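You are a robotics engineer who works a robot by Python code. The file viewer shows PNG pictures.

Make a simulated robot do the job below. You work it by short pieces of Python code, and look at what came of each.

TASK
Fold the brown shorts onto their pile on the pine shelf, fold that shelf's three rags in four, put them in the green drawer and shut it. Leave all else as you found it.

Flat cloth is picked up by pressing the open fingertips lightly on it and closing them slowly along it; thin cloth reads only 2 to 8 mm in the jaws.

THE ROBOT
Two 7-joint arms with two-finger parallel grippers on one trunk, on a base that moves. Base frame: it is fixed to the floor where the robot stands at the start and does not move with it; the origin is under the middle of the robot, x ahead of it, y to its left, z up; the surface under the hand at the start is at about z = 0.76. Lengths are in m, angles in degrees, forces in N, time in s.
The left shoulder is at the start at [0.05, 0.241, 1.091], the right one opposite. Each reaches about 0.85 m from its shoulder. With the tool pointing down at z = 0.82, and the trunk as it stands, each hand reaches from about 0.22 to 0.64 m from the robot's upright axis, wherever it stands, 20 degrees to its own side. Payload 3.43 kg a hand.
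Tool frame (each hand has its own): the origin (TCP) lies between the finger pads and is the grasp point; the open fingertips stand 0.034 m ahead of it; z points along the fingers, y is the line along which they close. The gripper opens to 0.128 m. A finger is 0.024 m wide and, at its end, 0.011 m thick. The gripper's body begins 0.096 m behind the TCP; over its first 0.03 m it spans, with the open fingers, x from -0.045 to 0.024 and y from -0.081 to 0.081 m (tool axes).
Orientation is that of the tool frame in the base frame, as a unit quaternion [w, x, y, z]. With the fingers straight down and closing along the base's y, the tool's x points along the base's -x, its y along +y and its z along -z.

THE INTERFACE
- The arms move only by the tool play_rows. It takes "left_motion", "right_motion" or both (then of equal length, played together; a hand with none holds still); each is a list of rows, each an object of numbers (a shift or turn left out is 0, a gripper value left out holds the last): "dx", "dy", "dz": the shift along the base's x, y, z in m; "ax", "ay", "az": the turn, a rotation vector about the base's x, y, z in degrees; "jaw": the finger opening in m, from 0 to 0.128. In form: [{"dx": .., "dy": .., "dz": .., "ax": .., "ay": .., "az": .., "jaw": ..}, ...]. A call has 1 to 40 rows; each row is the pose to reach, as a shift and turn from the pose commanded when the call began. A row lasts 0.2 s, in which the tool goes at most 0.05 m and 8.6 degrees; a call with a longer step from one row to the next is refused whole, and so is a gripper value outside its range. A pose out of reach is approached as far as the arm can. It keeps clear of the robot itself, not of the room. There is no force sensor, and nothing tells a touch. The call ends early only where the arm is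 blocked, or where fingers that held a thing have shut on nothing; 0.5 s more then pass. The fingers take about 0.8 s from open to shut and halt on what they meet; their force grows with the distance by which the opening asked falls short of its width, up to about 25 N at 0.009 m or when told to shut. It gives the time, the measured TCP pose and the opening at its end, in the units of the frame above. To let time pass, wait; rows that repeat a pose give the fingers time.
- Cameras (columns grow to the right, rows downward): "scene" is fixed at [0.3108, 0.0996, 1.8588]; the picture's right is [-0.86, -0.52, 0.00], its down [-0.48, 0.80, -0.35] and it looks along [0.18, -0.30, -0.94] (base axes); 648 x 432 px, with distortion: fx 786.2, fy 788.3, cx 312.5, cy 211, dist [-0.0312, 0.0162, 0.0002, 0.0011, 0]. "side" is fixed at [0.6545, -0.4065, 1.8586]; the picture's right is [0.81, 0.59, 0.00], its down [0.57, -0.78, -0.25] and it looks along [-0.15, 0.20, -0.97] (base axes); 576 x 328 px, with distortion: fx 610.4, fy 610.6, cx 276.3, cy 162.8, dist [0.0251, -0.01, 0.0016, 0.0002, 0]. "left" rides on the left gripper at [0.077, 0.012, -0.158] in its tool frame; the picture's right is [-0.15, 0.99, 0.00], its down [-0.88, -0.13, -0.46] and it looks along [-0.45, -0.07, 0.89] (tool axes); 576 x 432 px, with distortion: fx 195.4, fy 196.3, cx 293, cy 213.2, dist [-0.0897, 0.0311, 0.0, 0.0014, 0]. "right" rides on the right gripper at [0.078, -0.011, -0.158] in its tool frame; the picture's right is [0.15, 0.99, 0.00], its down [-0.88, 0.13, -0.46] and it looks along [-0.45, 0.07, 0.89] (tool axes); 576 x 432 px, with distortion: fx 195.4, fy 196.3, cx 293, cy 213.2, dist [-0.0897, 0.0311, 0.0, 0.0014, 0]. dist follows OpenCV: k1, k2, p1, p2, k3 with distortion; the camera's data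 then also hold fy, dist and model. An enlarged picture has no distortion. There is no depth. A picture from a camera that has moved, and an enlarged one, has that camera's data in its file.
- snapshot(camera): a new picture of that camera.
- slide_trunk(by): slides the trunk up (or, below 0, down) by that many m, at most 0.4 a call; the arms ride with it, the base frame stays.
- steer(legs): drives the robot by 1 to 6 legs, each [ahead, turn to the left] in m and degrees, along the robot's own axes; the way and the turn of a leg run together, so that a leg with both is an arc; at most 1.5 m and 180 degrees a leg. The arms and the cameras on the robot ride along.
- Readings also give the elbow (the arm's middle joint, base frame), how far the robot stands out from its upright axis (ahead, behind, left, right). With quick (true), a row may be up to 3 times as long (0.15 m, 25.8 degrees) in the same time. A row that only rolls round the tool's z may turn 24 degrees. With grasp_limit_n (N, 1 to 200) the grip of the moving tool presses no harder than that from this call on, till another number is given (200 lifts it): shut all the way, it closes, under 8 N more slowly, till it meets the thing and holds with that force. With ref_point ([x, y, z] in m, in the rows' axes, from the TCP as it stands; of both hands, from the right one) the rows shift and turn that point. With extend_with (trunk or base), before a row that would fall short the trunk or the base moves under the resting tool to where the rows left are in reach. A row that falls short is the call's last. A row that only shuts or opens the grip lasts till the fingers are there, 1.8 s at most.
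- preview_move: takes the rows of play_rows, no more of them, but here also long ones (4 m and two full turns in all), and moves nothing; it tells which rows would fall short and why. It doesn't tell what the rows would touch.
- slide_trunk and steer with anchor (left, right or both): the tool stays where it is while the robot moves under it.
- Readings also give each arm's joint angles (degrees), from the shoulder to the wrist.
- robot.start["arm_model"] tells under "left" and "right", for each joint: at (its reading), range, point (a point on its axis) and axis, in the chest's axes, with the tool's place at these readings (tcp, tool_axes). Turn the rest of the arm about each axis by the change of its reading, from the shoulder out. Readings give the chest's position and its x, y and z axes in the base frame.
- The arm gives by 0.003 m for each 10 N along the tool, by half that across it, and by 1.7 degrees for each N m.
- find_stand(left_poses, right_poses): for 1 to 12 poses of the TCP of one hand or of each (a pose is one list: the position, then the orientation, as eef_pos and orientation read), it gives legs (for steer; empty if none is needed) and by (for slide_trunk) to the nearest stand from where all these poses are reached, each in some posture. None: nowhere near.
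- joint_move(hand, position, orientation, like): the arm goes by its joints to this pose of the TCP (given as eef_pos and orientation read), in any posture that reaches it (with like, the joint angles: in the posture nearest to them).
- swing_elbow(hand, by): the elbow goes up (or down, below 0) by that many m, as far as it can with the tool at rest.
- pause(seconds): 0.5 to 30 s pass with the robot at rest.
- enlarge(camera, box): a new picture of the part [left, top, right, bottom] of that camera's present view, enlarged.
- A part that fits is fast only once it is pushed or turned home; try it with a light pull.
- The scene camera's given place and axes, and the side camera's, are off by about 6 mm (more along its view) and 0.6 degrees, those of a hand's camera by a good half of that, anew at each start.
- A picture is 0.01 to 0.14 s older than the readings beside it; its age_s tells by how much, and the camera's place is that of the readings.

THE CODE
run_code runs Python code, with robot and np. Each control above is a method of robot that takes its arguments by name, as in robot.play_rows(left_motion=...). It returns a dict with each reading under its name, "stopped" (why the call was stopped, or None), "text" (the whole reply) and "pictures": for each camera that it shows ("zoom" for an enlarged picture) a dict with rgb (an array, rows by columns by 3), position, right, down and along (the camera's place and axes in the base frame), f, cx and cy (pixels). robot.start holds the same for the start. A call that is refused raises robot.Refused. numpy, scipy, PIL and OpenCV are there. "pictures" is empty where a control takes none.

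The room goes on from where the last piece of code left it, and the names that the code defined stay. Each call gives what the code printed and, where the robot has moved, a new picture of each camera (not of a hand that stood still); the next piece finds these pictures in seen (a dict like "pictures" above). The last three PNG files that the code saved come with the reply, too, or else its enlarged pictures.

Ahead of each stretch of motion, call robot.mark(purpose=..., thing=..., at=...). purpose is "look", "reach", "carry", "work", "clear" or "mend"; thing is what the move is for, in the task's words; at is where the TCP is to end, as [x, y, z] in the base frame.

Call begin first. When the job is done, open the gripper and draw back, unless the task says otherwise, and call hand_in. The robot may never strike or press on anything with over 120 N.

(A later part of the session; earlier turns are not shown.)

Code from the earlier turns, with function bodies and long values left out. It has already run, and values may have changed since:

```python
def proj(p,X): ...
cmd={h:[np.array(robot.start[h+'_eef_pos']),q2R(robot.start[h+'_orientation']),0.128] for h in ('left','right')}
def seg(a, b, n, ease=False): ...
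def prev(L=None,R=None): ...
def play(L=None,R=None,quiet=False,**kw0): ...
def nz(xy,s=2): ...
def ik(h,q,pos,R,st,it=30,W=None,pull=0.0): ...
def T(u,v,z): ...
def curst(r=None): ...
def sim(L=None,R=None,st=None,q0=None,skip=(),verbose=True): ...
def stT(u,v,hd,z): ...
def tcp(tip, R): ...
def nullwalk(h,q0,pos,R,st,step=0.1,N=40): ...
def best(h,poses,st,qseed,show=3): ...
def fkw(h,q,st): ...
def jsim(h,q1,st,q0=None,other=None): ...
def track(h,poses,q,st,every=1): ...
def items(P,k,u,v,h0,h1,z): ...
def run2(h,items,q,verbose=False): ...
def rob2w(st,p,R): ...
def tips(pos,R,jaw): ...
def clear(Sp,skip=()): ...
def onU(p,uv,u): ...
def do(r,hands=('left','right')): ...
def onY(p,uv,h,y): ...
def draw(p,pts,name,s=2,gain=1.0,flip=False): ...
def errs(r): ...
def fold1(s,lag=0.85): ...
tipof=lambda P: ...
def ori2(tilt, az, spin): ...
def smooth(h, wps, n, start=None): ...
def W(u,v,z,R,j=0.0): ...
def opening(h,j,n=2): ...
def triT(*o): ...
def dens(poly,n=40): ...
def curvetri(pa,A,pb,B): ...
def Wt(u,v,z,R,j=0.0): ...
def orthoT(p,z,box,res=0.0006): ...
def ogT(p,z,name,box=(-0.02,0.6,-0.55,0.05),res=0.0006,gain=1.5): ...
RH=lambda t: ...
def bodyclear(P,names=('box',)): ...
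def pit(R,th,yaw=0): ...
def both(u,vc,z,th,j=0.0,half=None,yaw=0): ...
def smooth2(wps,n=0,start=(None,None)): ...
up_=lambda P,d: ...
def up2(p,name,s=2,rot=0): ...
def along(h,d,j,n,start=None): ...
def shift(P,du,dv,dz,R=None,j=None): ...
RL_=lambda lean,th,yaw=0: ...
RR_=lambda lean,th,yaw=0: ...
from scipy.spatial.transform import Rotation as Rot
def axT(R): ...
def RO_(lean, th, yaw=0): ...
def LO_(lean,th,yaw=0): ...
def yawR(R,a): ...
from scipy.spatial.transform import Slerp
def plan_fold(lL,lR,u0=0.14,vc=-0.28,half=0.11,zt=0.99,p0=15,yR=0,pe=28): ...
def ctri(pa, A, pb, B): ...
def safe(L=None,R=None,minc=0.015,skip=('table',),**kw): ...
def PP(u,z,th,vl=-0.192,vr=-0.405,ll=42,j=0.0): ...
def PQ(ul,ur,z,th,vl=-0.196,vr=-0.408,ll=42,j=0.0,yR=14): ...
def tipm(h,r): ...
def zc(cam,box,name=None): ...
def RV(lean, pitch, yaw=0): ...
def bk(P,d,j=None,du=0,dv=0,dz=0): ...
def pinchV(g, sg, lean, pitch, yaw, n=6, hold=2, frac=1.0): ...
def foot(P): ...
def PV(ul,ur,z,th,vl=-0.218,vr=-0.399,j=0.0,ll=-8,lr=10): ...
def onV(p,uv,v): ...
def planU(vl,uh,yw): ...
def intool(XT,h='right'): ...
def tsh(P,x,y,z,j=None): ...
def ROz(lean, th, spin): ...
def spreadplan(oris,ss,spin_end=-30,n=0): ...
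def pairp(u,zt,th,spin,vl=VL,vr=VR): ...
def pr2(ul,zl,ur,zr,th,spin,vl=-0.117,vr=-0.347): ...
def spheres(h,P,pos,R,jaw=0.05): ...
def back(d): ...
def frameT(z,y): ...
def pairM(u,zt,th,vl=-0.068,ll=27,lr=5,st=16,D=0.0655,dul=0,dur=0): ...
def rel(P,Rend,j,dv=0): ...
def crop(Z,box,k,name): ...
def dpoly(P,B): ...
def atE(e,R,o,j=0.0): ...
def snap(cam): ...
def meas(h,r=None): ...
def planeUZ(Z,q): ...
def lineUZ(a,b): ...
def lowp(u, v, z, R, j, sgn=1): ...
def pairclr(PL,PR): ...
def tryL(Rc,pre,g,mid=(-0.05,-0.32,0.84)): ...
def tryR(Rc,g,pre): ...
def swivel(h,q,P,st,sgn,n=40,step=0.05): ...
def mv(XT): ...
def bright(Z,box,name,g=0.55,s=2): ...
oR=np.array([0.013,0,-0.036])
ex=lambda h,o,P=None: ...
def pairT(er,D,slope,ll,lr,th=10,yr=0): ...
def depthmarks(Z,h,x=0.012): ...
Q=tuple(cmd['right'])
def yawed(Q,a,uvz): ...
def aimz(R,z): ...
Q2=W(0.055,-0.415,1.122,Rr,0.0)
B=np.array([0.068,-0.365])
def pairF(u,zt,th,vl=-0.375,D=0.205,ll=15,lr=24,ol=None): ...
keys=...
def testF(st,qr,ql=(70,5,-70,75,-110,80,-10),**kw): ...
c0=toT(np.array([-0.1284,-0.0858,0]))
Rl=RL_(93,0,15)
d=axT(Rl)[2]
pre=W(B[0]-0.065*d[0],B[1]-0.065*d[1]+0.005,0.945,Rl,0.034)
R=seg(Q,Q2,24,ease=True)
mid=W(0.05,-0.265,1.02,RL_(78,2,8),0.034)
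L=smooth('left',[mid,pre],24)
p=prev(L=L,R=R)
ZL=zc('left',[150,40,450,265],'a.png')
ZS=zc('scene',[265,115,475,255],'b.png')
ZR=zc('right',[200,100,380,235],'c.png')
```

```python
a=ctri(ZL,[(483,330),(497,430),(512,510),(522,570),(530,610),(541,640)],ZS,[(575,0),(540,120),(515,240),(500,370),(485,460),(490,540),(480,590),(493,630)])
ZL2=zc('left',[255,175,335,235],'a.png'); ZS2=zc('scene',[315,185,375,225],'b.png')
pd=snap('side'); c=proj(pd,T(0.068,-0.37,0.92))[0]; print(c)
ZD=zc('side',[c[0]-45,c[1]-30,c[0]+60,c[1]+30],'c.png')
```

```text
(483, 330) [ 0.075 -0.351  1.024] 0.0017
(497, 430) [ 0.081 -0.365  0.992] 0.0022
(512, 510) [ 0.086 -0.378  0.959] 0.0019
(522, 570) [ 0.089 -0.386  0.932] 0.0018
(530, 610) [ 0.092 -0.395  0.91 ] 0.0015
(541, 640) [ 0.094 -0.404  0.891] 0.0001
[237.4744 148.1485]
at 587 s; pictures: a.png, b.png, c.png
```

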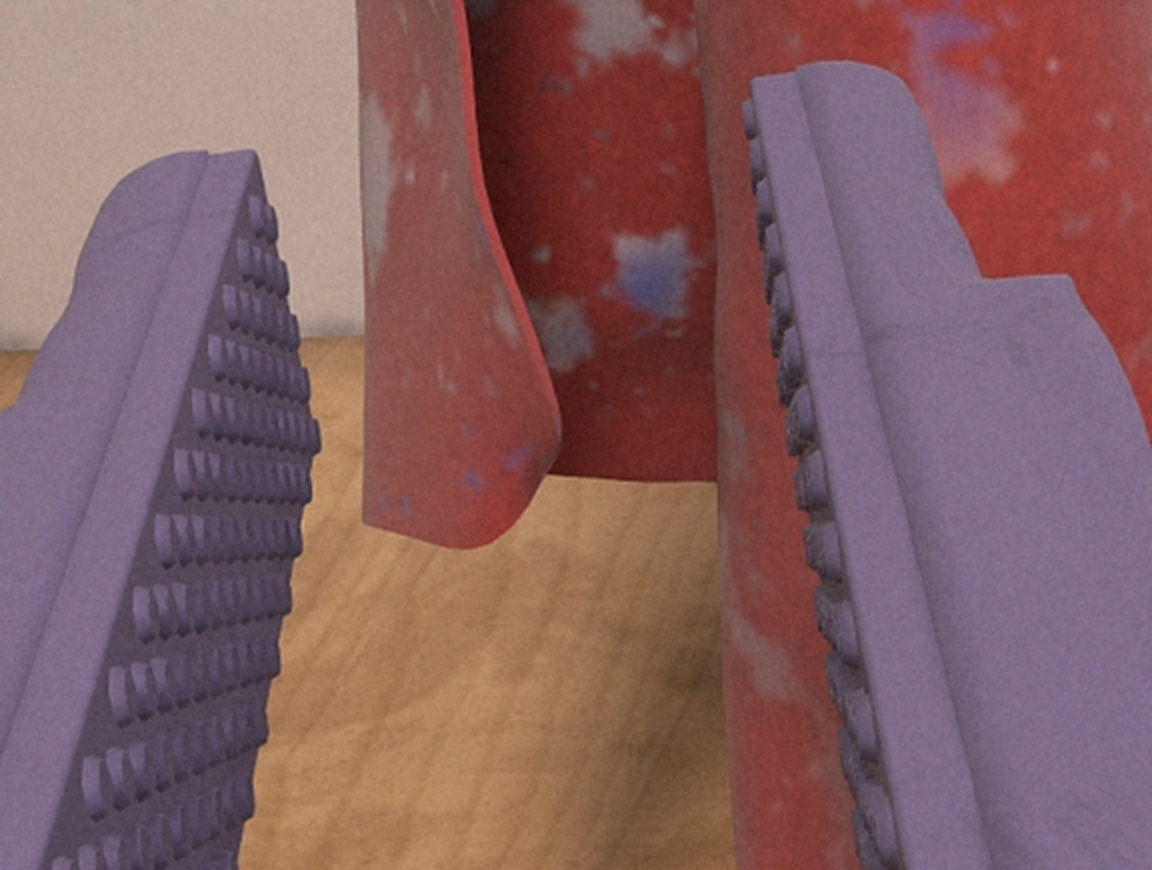

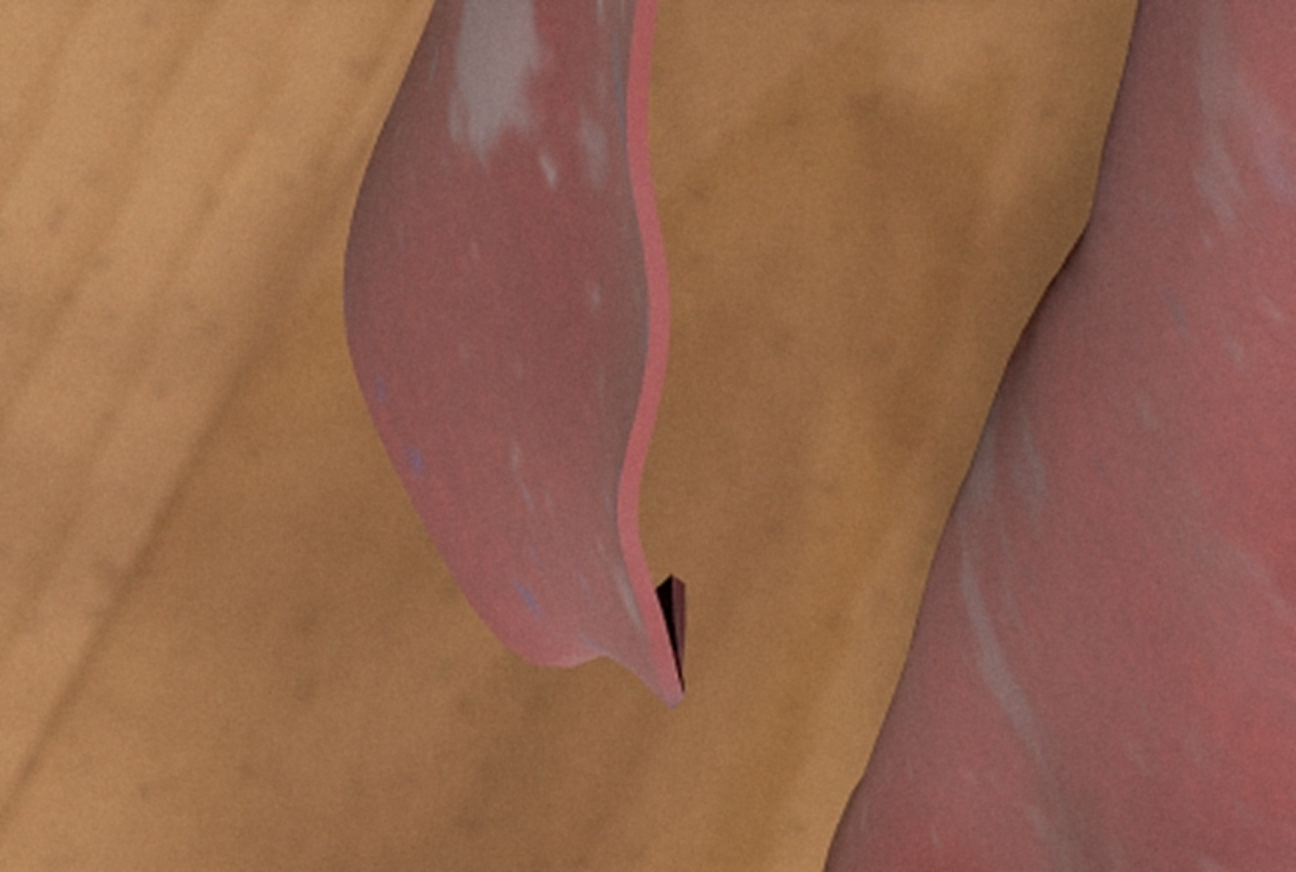

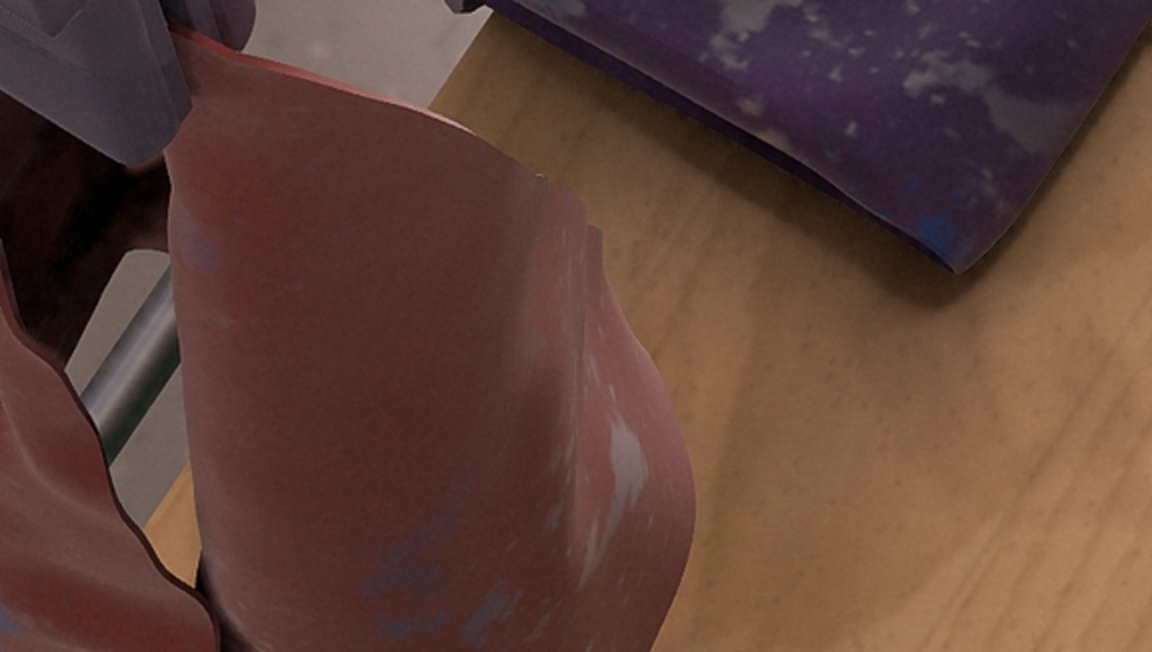

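```python
for nm,a,b in [('kink',(560,440),(675,703)),('s1',(515,458),(590,645)),('s2',(473,480),(527,597)),('s3',(405,503),(413,459)),('s4',(382,505),(380,388)),('grey',(505,310),(625,600)),('low',(465,548),(550,665)),('big',(375,230),(487,150))]:
    X,e=triT((ZL2,nz(a)),(ZS2,nz(b))); print(nm,X,e,intool(X,'left'))
print(triT((ZL2,nz((560,440))),(ZR,nz((352,365)))))
a=ctri(ZL,[(483,330),(497,430),(512,510),(522,570),(530,610),(541,640)],ZR,[(615,550),(560,465),(500,412),(450,382),(410,369),(392,368),(370,362),(352,365)])
```

```text
kink [ 0.0708 -0.361   0.9079] [0.0009 0.0009] [-0.0405 -0.0026  0.0643]
s1 [ 0.077  -0.3631  0.9052] [0.0006 0.0006] [-0.0434 -0.0081  0.0678]
s2 [ 0.0824 -0.3651  0.902 ] [0.0009 0.0009] [-0.0468 -0.0128  0.071 ]
s3 [ 0.0931 -0.3718  0.8965] [0.001 0.001] [-0.0528 -0.0214  0.0799]
s4 [ 0.0973 -0.3755  0.8947] [0.0011 0.0011] [-0.0548 -0.0245  0.0845]
grey [ 0.0744 -0.3605  0.9225] [0.0008 0.0008] [-0.026  -0.0062  0.0655]
low [ 0.0819 -0.3634  0.8951] [0.0028 0.0028] [-0.0536 -0.0127  0.0688]
big [ 0.0942 -0.381   0.925 ] [0.0015 0.0015] [-0.0248 -0.02    0.0905]
(array([ 0.0735, -0.3582,  0.9085]), array([0.0026, 0.0026]))
(483, 330) [ 0.087 -0.377  1.026] 0.0
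(497, 430) [ 0.084 -0.368  0.991] 0.0
(512, 510) [ 0.081 -0.362  0.962] 0.0003
(522, 570) [ 0.08  -0.36   0.939] 0.001
(530, 610) [ 0.079 -0.359  0.923] 0.0012
(541, 640) [ 0.077 -0.358  0.91 ] 0.0004
at 587 s; pictures: none, as the robot has not moved
```

```python
Rl=RL_(93,0,27); d=axT(Rl)[2]; print(d)
tip=np.array([0.0785,-0.360,0.920])+0.025*d+0.002*np.array([0.89,0.45,0])
G=W(*tip,Rl,0.028); pre=W(*(tip-0.04*d),Rl,0.030)
L=smooth('left',[pre,G],6)
safe(L=L)
p=prev(L=L); assert 'every row is in reach' in p['text']
robot.mark(purpose='mend',thing='red rag',at=G[0].tolist())
play(L=L)
ZL=zc('left',[230,150,350,240],'a.png'); ZS=zc('scene',[295,170,415,250],'b.png'); depthmarks(ZL,'left'); depthmarks(ZS,'left')
```

```text
[ 0.45 -0.89  0.05]
{'l.white': (0.049, 2), 'l.purple': (0.047, 3), 'l.self': (0.039, 5)} n 6
  q {'left': array([  28.,   -1.,  -38.,   60.,  -55.,   29., -109.]), 'right': array([107.,  29., -88.,  74., -87., 104.,  44.])}
every row is in reach
t 588.4 stopped None base [-0.1286, -0.0897, 1.7] chest [-0.1285, -0.0858, 1.2265] out [0.64, 0.28, 0.3, 0.44]
  left [0.4506, -0.207, 0.9201] z_t [ 0.51 -0.86  0.05] gap 0.028 elbow [0.074, 0.146, 0.96] q [27.9, -0.4, -38.4, 60.7, -55.4, 28.7, -108.6]
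  right [0.4323, -0.269, 1.1554] z_t [ 0.11 -0.09 -0.99] gap 0.0018 elbow [0.199, -0.451, 1.31] q [107.2, 28.9, -87.5, 74.0, -86.8, 104.0, 43.9]
0.0 [573. 356.]; 0.008 [572. 381.]; 0.012 [572. 394.]; 0.016 [571. 408.]; 0.02 [571. 422.]; 0.025 [570. 440.]; 0.03 [569. 460.]; 
0.0 [471. 224.]; 0.008 [472. 289.]; 0.012 [472. 322.]; 0.016 [473. 355.]; 0.02 [473. 388.]; 0.025 [474. 429.]; 0.03 [474. 470.];
at 589 s; pictures: scene, left, side, a.png, b.png
```

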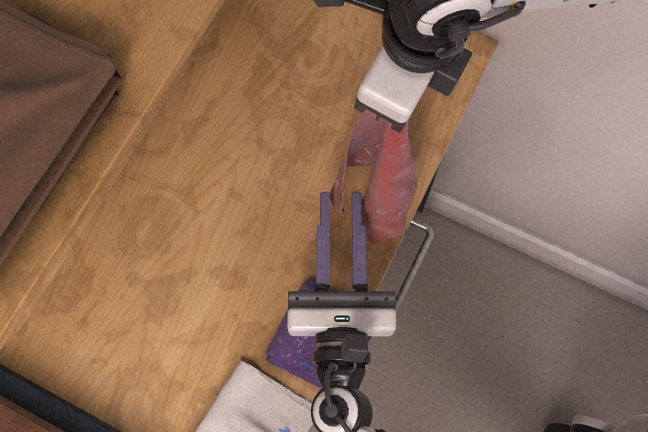

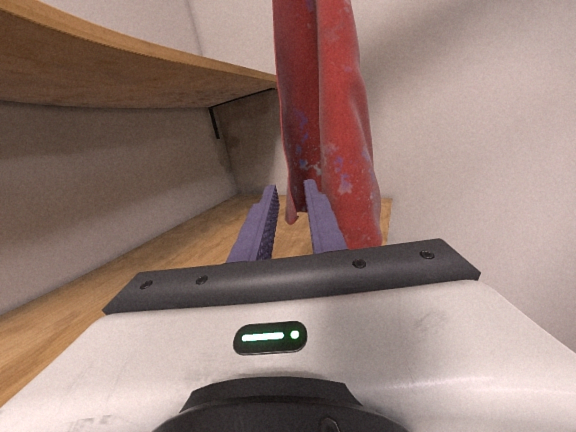

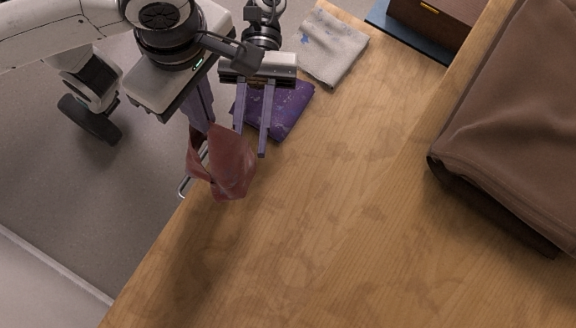

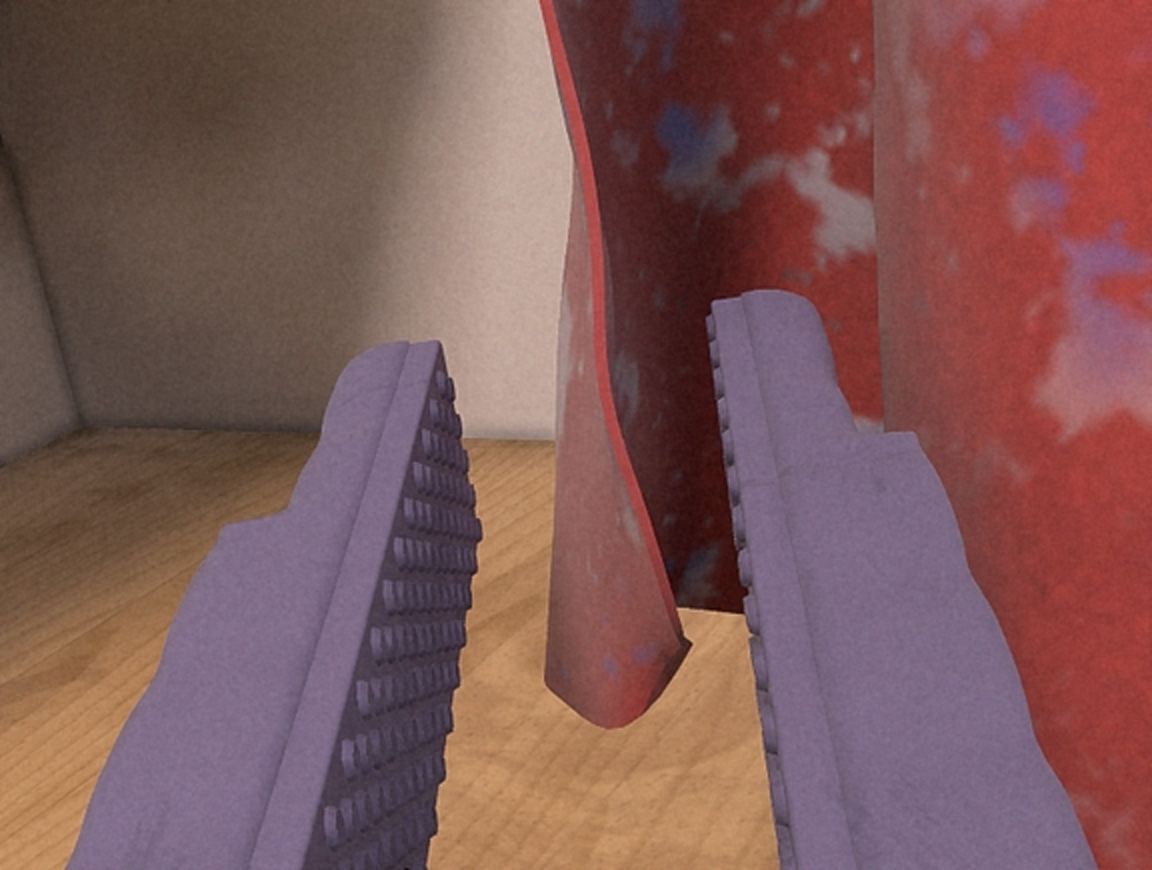

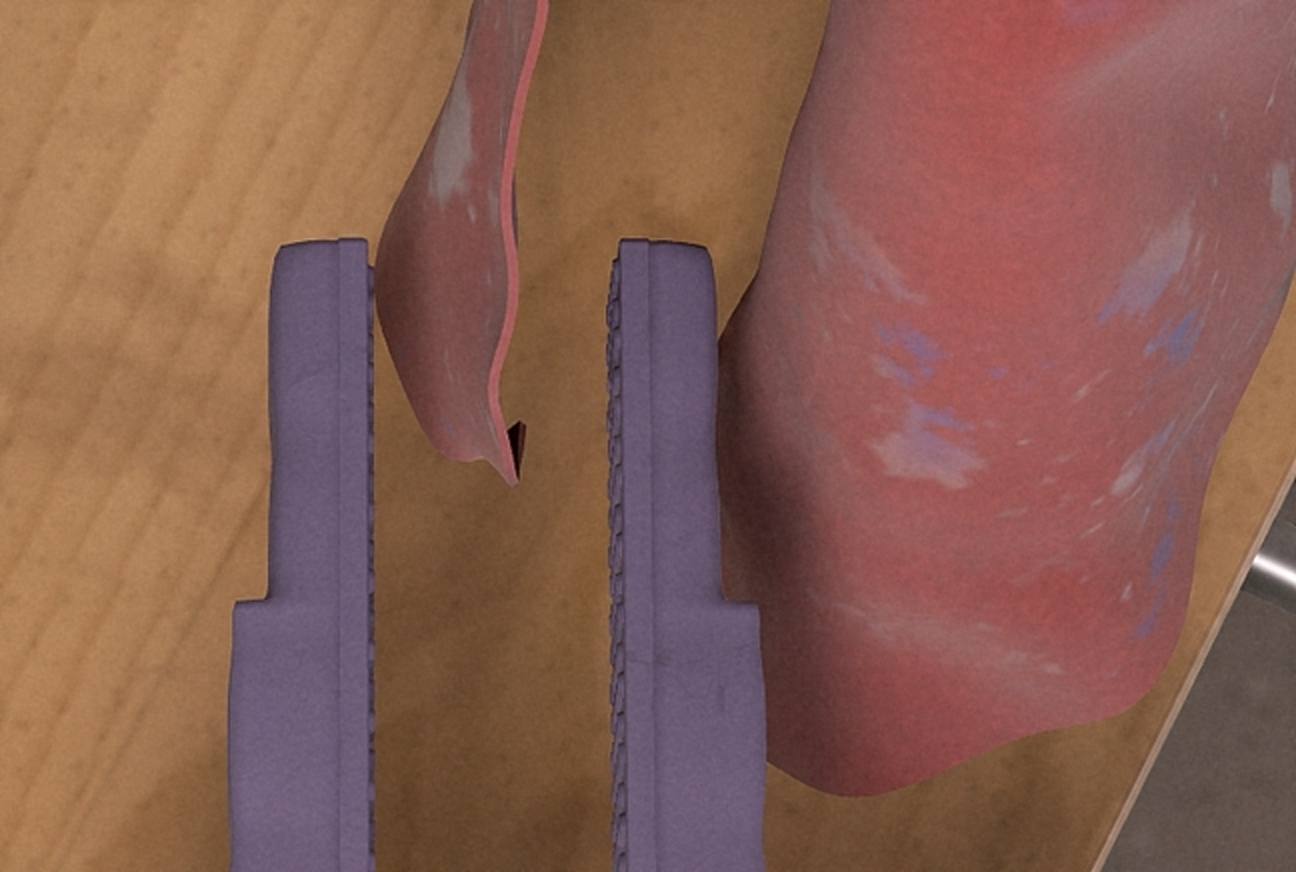

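```python
for a,b in [((683,635),(515,485)),((610,665),(447,427)),((627,520),(490,420))]:
    X,e=triT((ZL,nz(a)),(ZS,nz(b))); print(X,e,intool(X,'left'))
P=tuple(cmd['left']); dd=axT(P[1])[2]
G2=shift(P,0.003*dd[0],0.003*dd[1],-0.002,j=0.018)
play(L=[G2,(G2[0],G2[1],0.008),(G2[0],G2[1],0.0),(G2[0],G2[1],0.0)])
ZL=zc('left',[230,150,350,240],'a.png'); ZS=zc('scene',[295,170,415,250],'b.png'); depthmarks(ZL,'left'); depthmarks(ZS,'left')
```

```text
[ 0.0745 -0.3633  0.9083] [0.0014 0.0014] [-0.0117  0.007  -0.0245]
[ 0.0864 -0.3685  0.9011] [0.0008 0.0008] [-0.0194 -0.0013 -0.0148]
[ 0.0795 -0.3649  0.9206] [0.0009 0.0009] [ 0.0004  0.0033 -0.0201]
t 589.8 stopped None base [-0.1286, -0.0897, 1.7] chest [-0.1285, -0.0859, 1.2265] out [0.64, 0.28, 0.3, 0.44]
  left [0.453, -0.2089, 0.9173] z_t [ 0.51 -0.86  0.05] gap 0.0021 elbow [0.076, 0.141, 0.961] q [28.3, -1.3, -37.8, 59.0, -55.1, 29.5, -109.8]
  right [0.4323, -0.2689, 1.1554] z_t [ 0.11 -0.09 -0.99] gap 0.0018 elbow [0.199, -0.451, 1.311] q [107.2, 28.9, -87.5, 74.0, -86.7, 104.0, 43.9]
0.0 [582. 346.]; 0.008 [581. 371.]; 0.012 [581. 383.]; 0.016 [581. 397.]; 0.02 [581. 411.]; 0.025 [580. 429.]; 0.03 [580. 448.]; 
0.0 [470. 207.]; 0.008 [471. 272.]; 0.012 [471. 304.]; 0.016 [472. 337.]; 0.02 [472. 370.]; 0.025 [473. 411.]; 0.03 [474. 452.];
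at 590 s; pictures: scene, left, side, a.png, b.png
```

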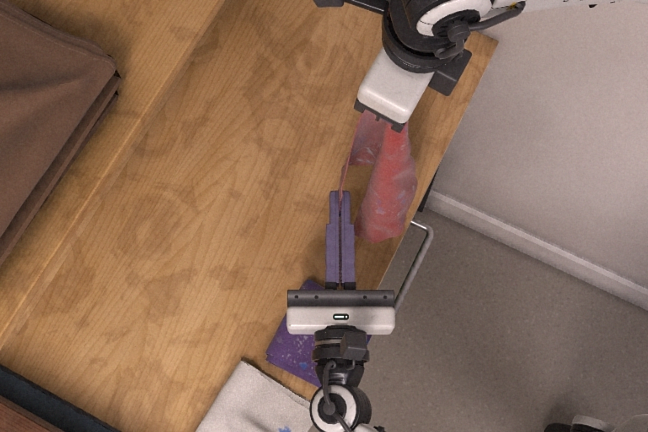

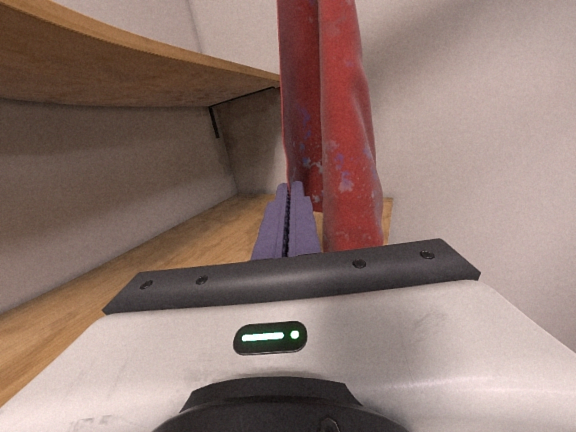

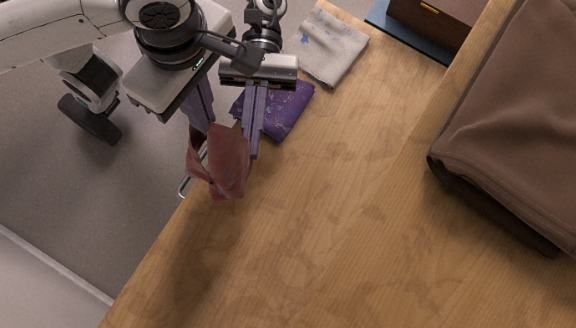

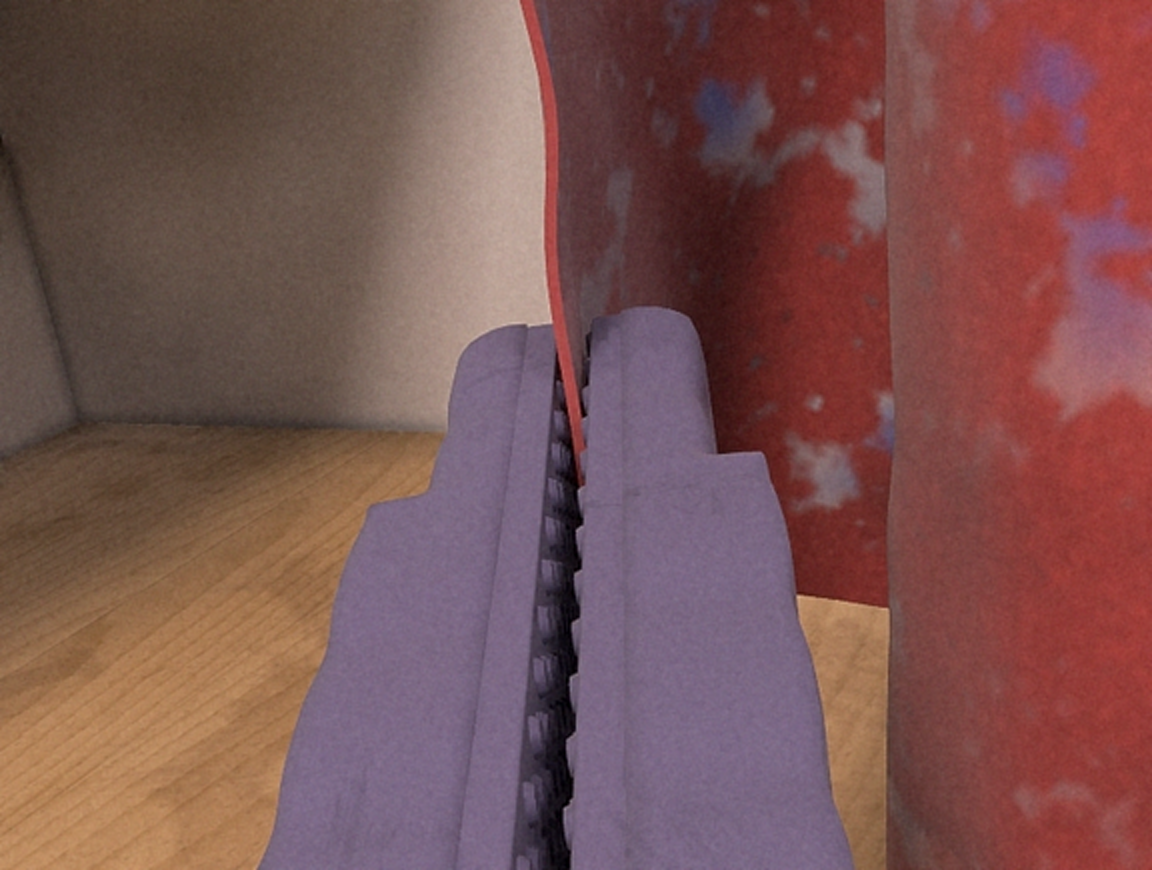

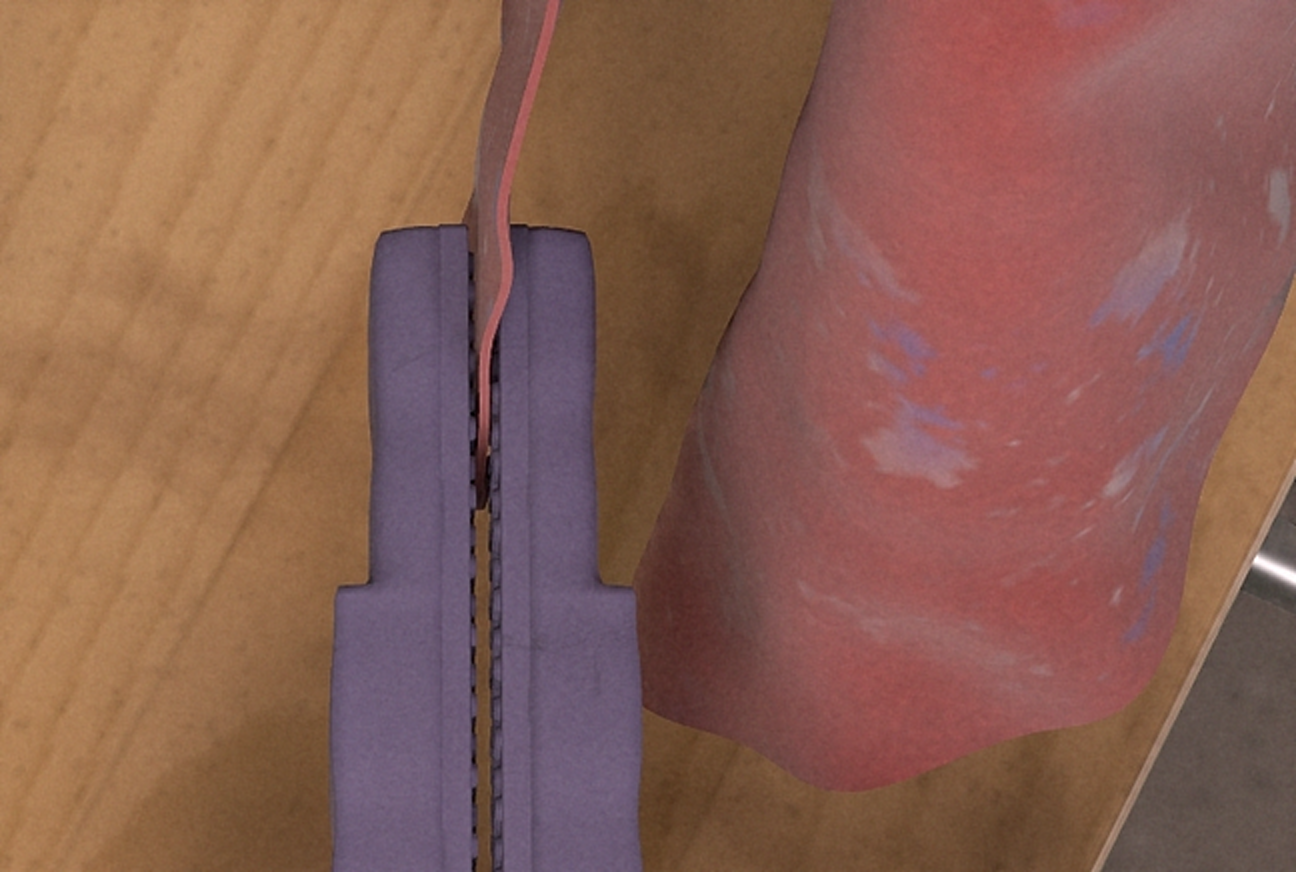

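```python
oL=np.array([0.012,0,-0.023])
el,er=ex('left',oL),ex('right',oR); print(el,er,np.linalg.norm(el-er))
PL0,PR0=tuple(cmd['left']),tuple(cmd['right'])
def level(PL1,PR1,n,Dm):
    el1,er1=ex('left',oL,PL1),ex('right',oR,PR1)
    sL=Slerp([0,1],Rot.concatenate([PL0[1],PL1[1]])); sR=Slerp([0,1],Rot.concatenate([PR0[1],PR1[1]]))
    d0=(el-er); d1=(el1-er1); n0,n1=np.linalg.norm(d0),np.linalg.norm(d1); om=np.arccos(d0@d1/n0/n1)
    L=[];R=[]
    for i in range(1,n+1):
        s=i/n; s=0.5*s+0.5*(3*s*s-2*s**3)
        dv=(np.sin((1-s)*om)*d0/n0+np.sin(s*om)*d1/n1)/np.sin(om)*(n0+(n1-n0)*s-Dm*np.sin(np.pi*s))
        c=(el+er)/2*(1-s)+(el1+er1)/2*s+np.array([0,0,0.008*np.sin(np.pi*s)])
        L.append(atE(c+dv/2,sL(s),oL)); R.append(atE(c-dv/2,sR(s),oR))
    return L,R
P1=pairF(0.02,1.045,10,vl=-0.30,D=0.212,ll=18,lr=20,ol=oL)
L,R=level(*P1,17,0.006)
q,d=sim(L=L,R=R); print(d['r.wallR'],d['pair'])
for o in swivel('right',q['right'],P1[1],curst(),-1,n=40,step=0.1)[::4]: print('   ',o)
p=prev(L=L,R=R)
```

```text
[ 0.0822 -0.363   0.93  ] [ 0.0643 -0.4118  1.159 ] 0.23478072950004641
{'l.step': (-20.74, 5), 'r.wallR': (0.027, 14)} n 17
  q {'left': array([ 124.,   -0., -129.,   80.,  -45.,   44.,  -32.]), 'right': array([ 87.,  61., -81.,  87., -77.,  80., -70.])}
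(0.027, 14) (0.143, 16)
    (array([ 84.,  61., -77.,  87., -78.,  82., -69.]), array([-0.3  , -0.699,  1.215]), 0.028, 0.293)
    (array([ 73.,  58., -60.,  87., -85.,  88., -68.]), array([-0.295, -0.693,  1.184]), 0.034, 0.288)
    (array([ 62.,  54., -43.,  87., -93.,  96., -68.]), array([-0.288, -0.681,  1.15 ]), 0.046, 0.278)
    (array([  55.,   47.,  -27.,   87., -103.,  105.,  -69.]), array([-0.276, -0.658,  1.114]), 0.069, 0.259)
    (array([  50.,   38.,  -14.,   86., -114.,  114.,  -73.]), array([-0.261, -0.626,  1.083]), 0.101, 0.234)
    (array([  50.,   38.,  -14.,   86., -114.,  114.,  -73.]), array([-0.261, -0.627,  1.083]), 0.1, 0.234)
    (array([  50.,   38.,  -14.,   86., -114.,  114.,  -73.]), array([-0.261, -0.627,  1.083]), 0.1, 0.234)
    (array([  50.,   38.,  -14.,   86., -114.,  114.,  -73.]), array([-0.261, -0.627,  1.083]), 0.1, 0.234)
    (array([  50.,   38.,  -14.,   86., -114.,  114.,  -73.]), array([-0.261, -0.627,  1.083]), 0.1, 0.234)
    (array([  50.,   38.,  -14.,   86., -114.,  114.,  -73.]), array([-0.261, -0.627,  1.083]), 0.1, 0.234)
every row is in reach
at 590 s; pictures: scene, side
```

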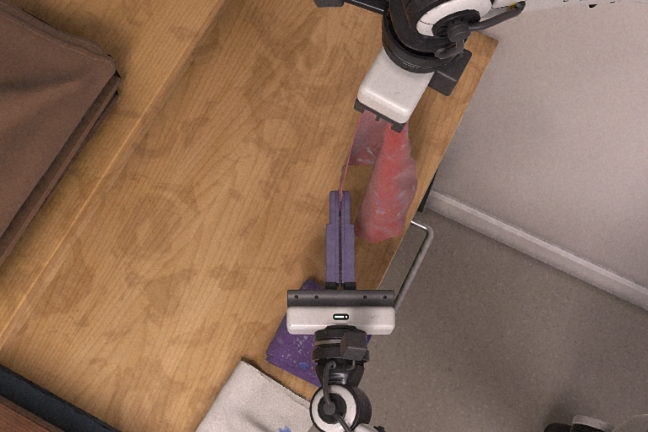

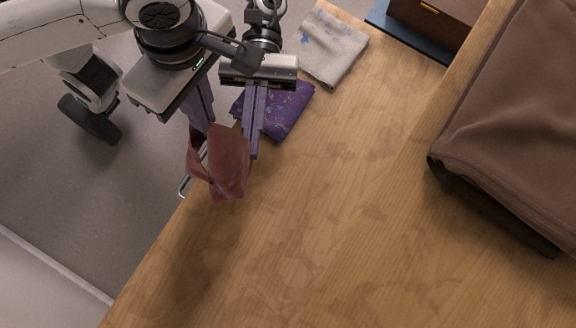

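```python
P1=pairF(0.03,1.06,10,vl=-0.285,D=0.227,ll=18,lr=20,ol=oL)
L,R=level(*P1,18,0.008)
safe(L=L,R=R,minc=0.025)
p=prev(L=L,R=R); assert 'every row is in reach' in p['text']
robot.mark(purpose='mend',thing='red rag',at=P1[0][0].tolist())
play(L=L,R=R)
ZL=zc('left',[100,40,500,340],'a.png'); ZS=zc('scene',[250,20,520,280],'b.png'); ZR=zc('right',[100,40,500,340],'c.png')
```

```text
{'r.wallR': (0.033, 17)} n 18
  q {'left': array([ 122.,    4., -125.,   80.,  -49.,   49.,  -31.]), 'right': array([ 89.,  59., -80.,  83., -77.,  82., -70.])}
every row is in reach
t 593.9 stopped None base [-0.1286, -0.0897, 1.7] chest [-0.1284, -0.0858, 1.2323] out [0.59, 0.28, 0.31, 0.56]
  left [0.3972, -0.1318, 1.0669] z_t [ 0.19 -0.3  -0.93] gap 0.0021 elbow [0.18, 0.161, 1.395] q [123.9, 2.4, -128.6, 80.3, -44.4, 45.6, -33.4]
  right [0.4204, -0.3788, 1.0546] z_t [ 0.14  0.37 -0.92] gap 0.0018 elbow [0.111, -0.576, 1.226] q [86.6, 58.8, -77.9, 83.4, -76.9, 82.0, -70.5]
at 595 s; pictures: scene, right, left, side, a.png, b.png, c.png
```

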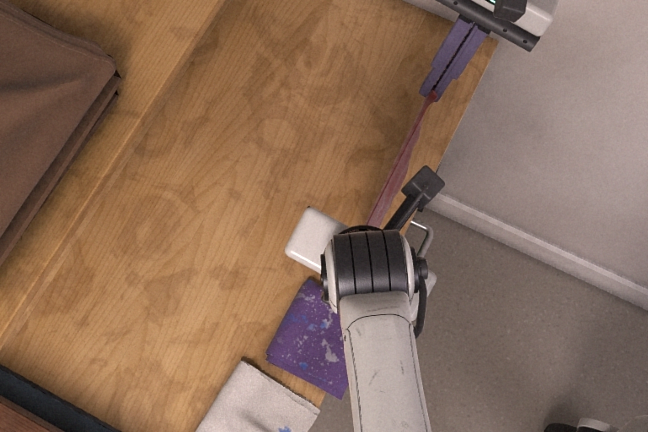

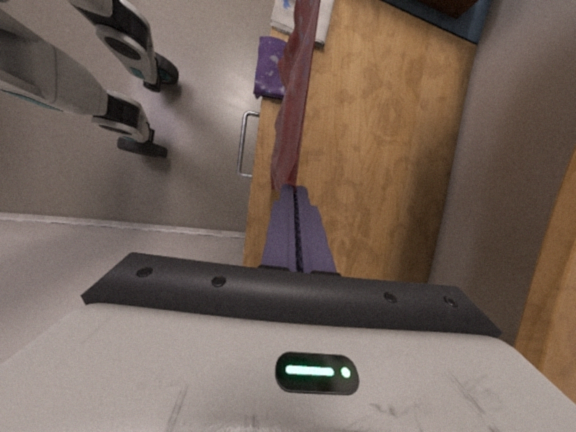

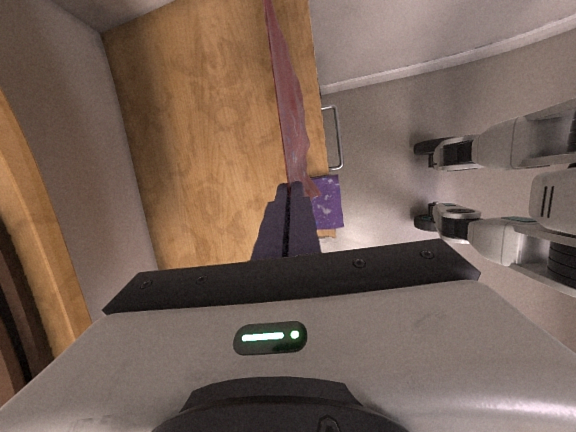

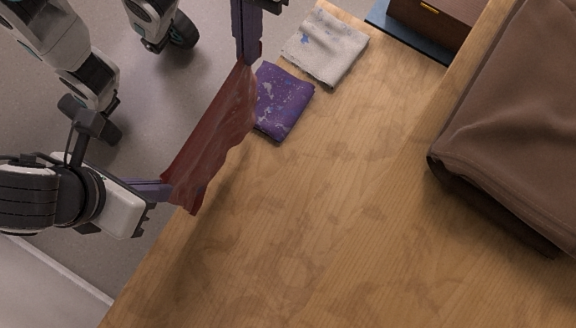

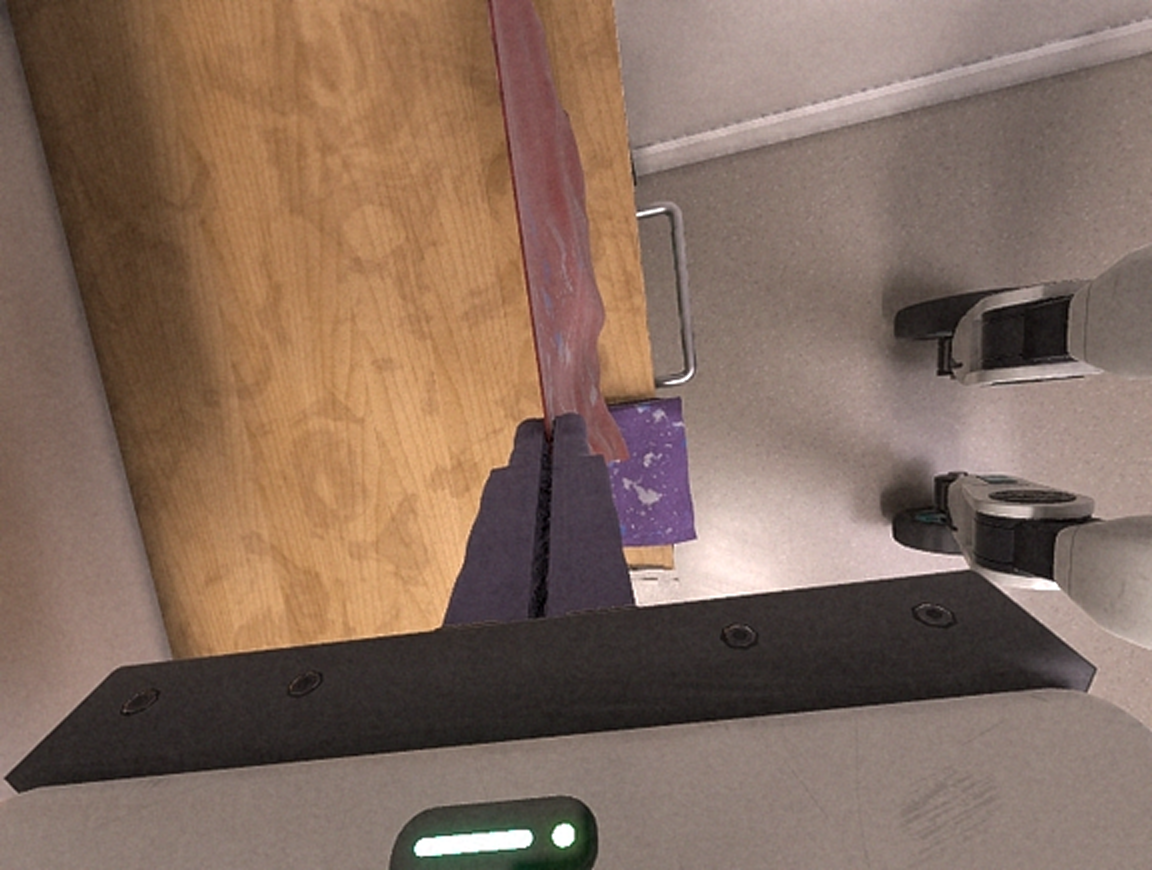

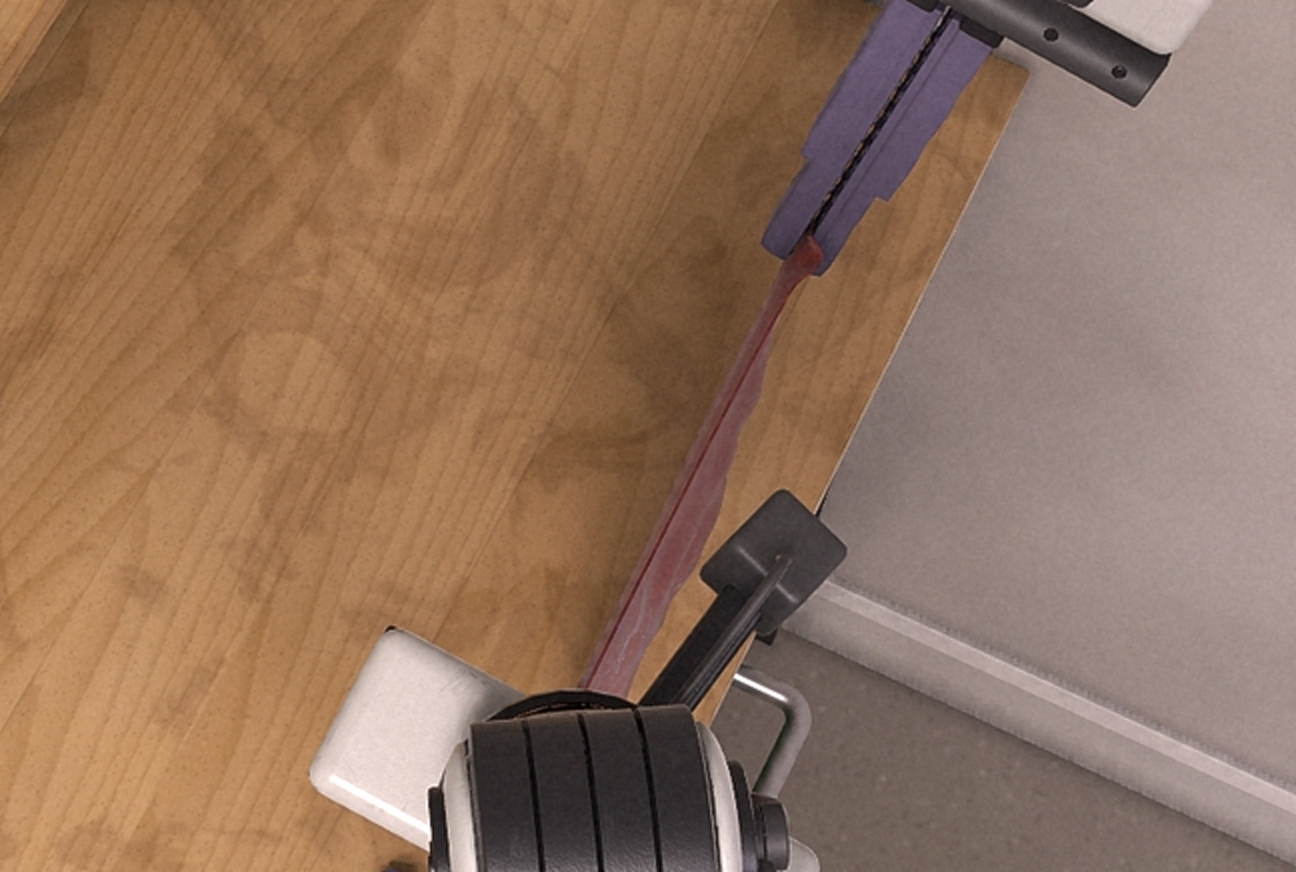

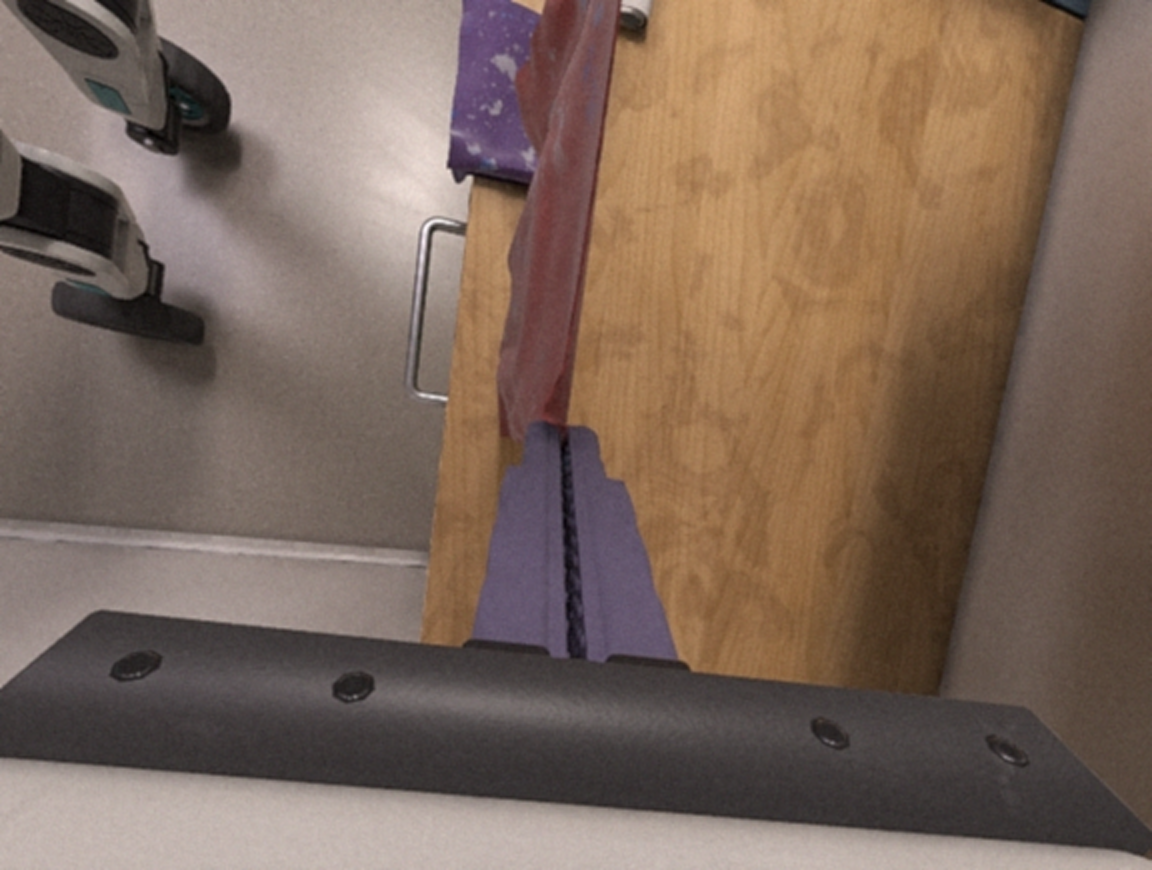

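```python
ZS2=zc('scene',[400,70,470,117],'a.png'); depthmarks(ZS2,'right'); 
ZR2=zc('right',[255,155,335,215],'b.png'); depthmarks(ZR2,'right'); print(proj(ZR2,T(*ex('right',oR)))*2,proj(ZS2,T(*ex('right',oR)))*2)
ZD=zc('side',[100,40,320,230],'c.png')
```

```text
0.0 [505. 496.]; 0.008 [557. 414.]; 0.012 [584. 372.]; 0.016 [610. 331.]; 0.02 [637. 289.]; 0.025 [670. 236.]; 0.03 [704. 183.]; 
0.0 [539. 522.]; 0.008 [540. 560.]; 0.012 [541. 580.]; 0.016 [541. 600.]; 0.02 [542. 622.]; 0.025 [543. 650.]; 0.03 [544. 680.]; 
[[547.0493 702.6881]] [[740.7987 127.6397]]
at 595 s; pictures: a.png, b.png, c.png
```

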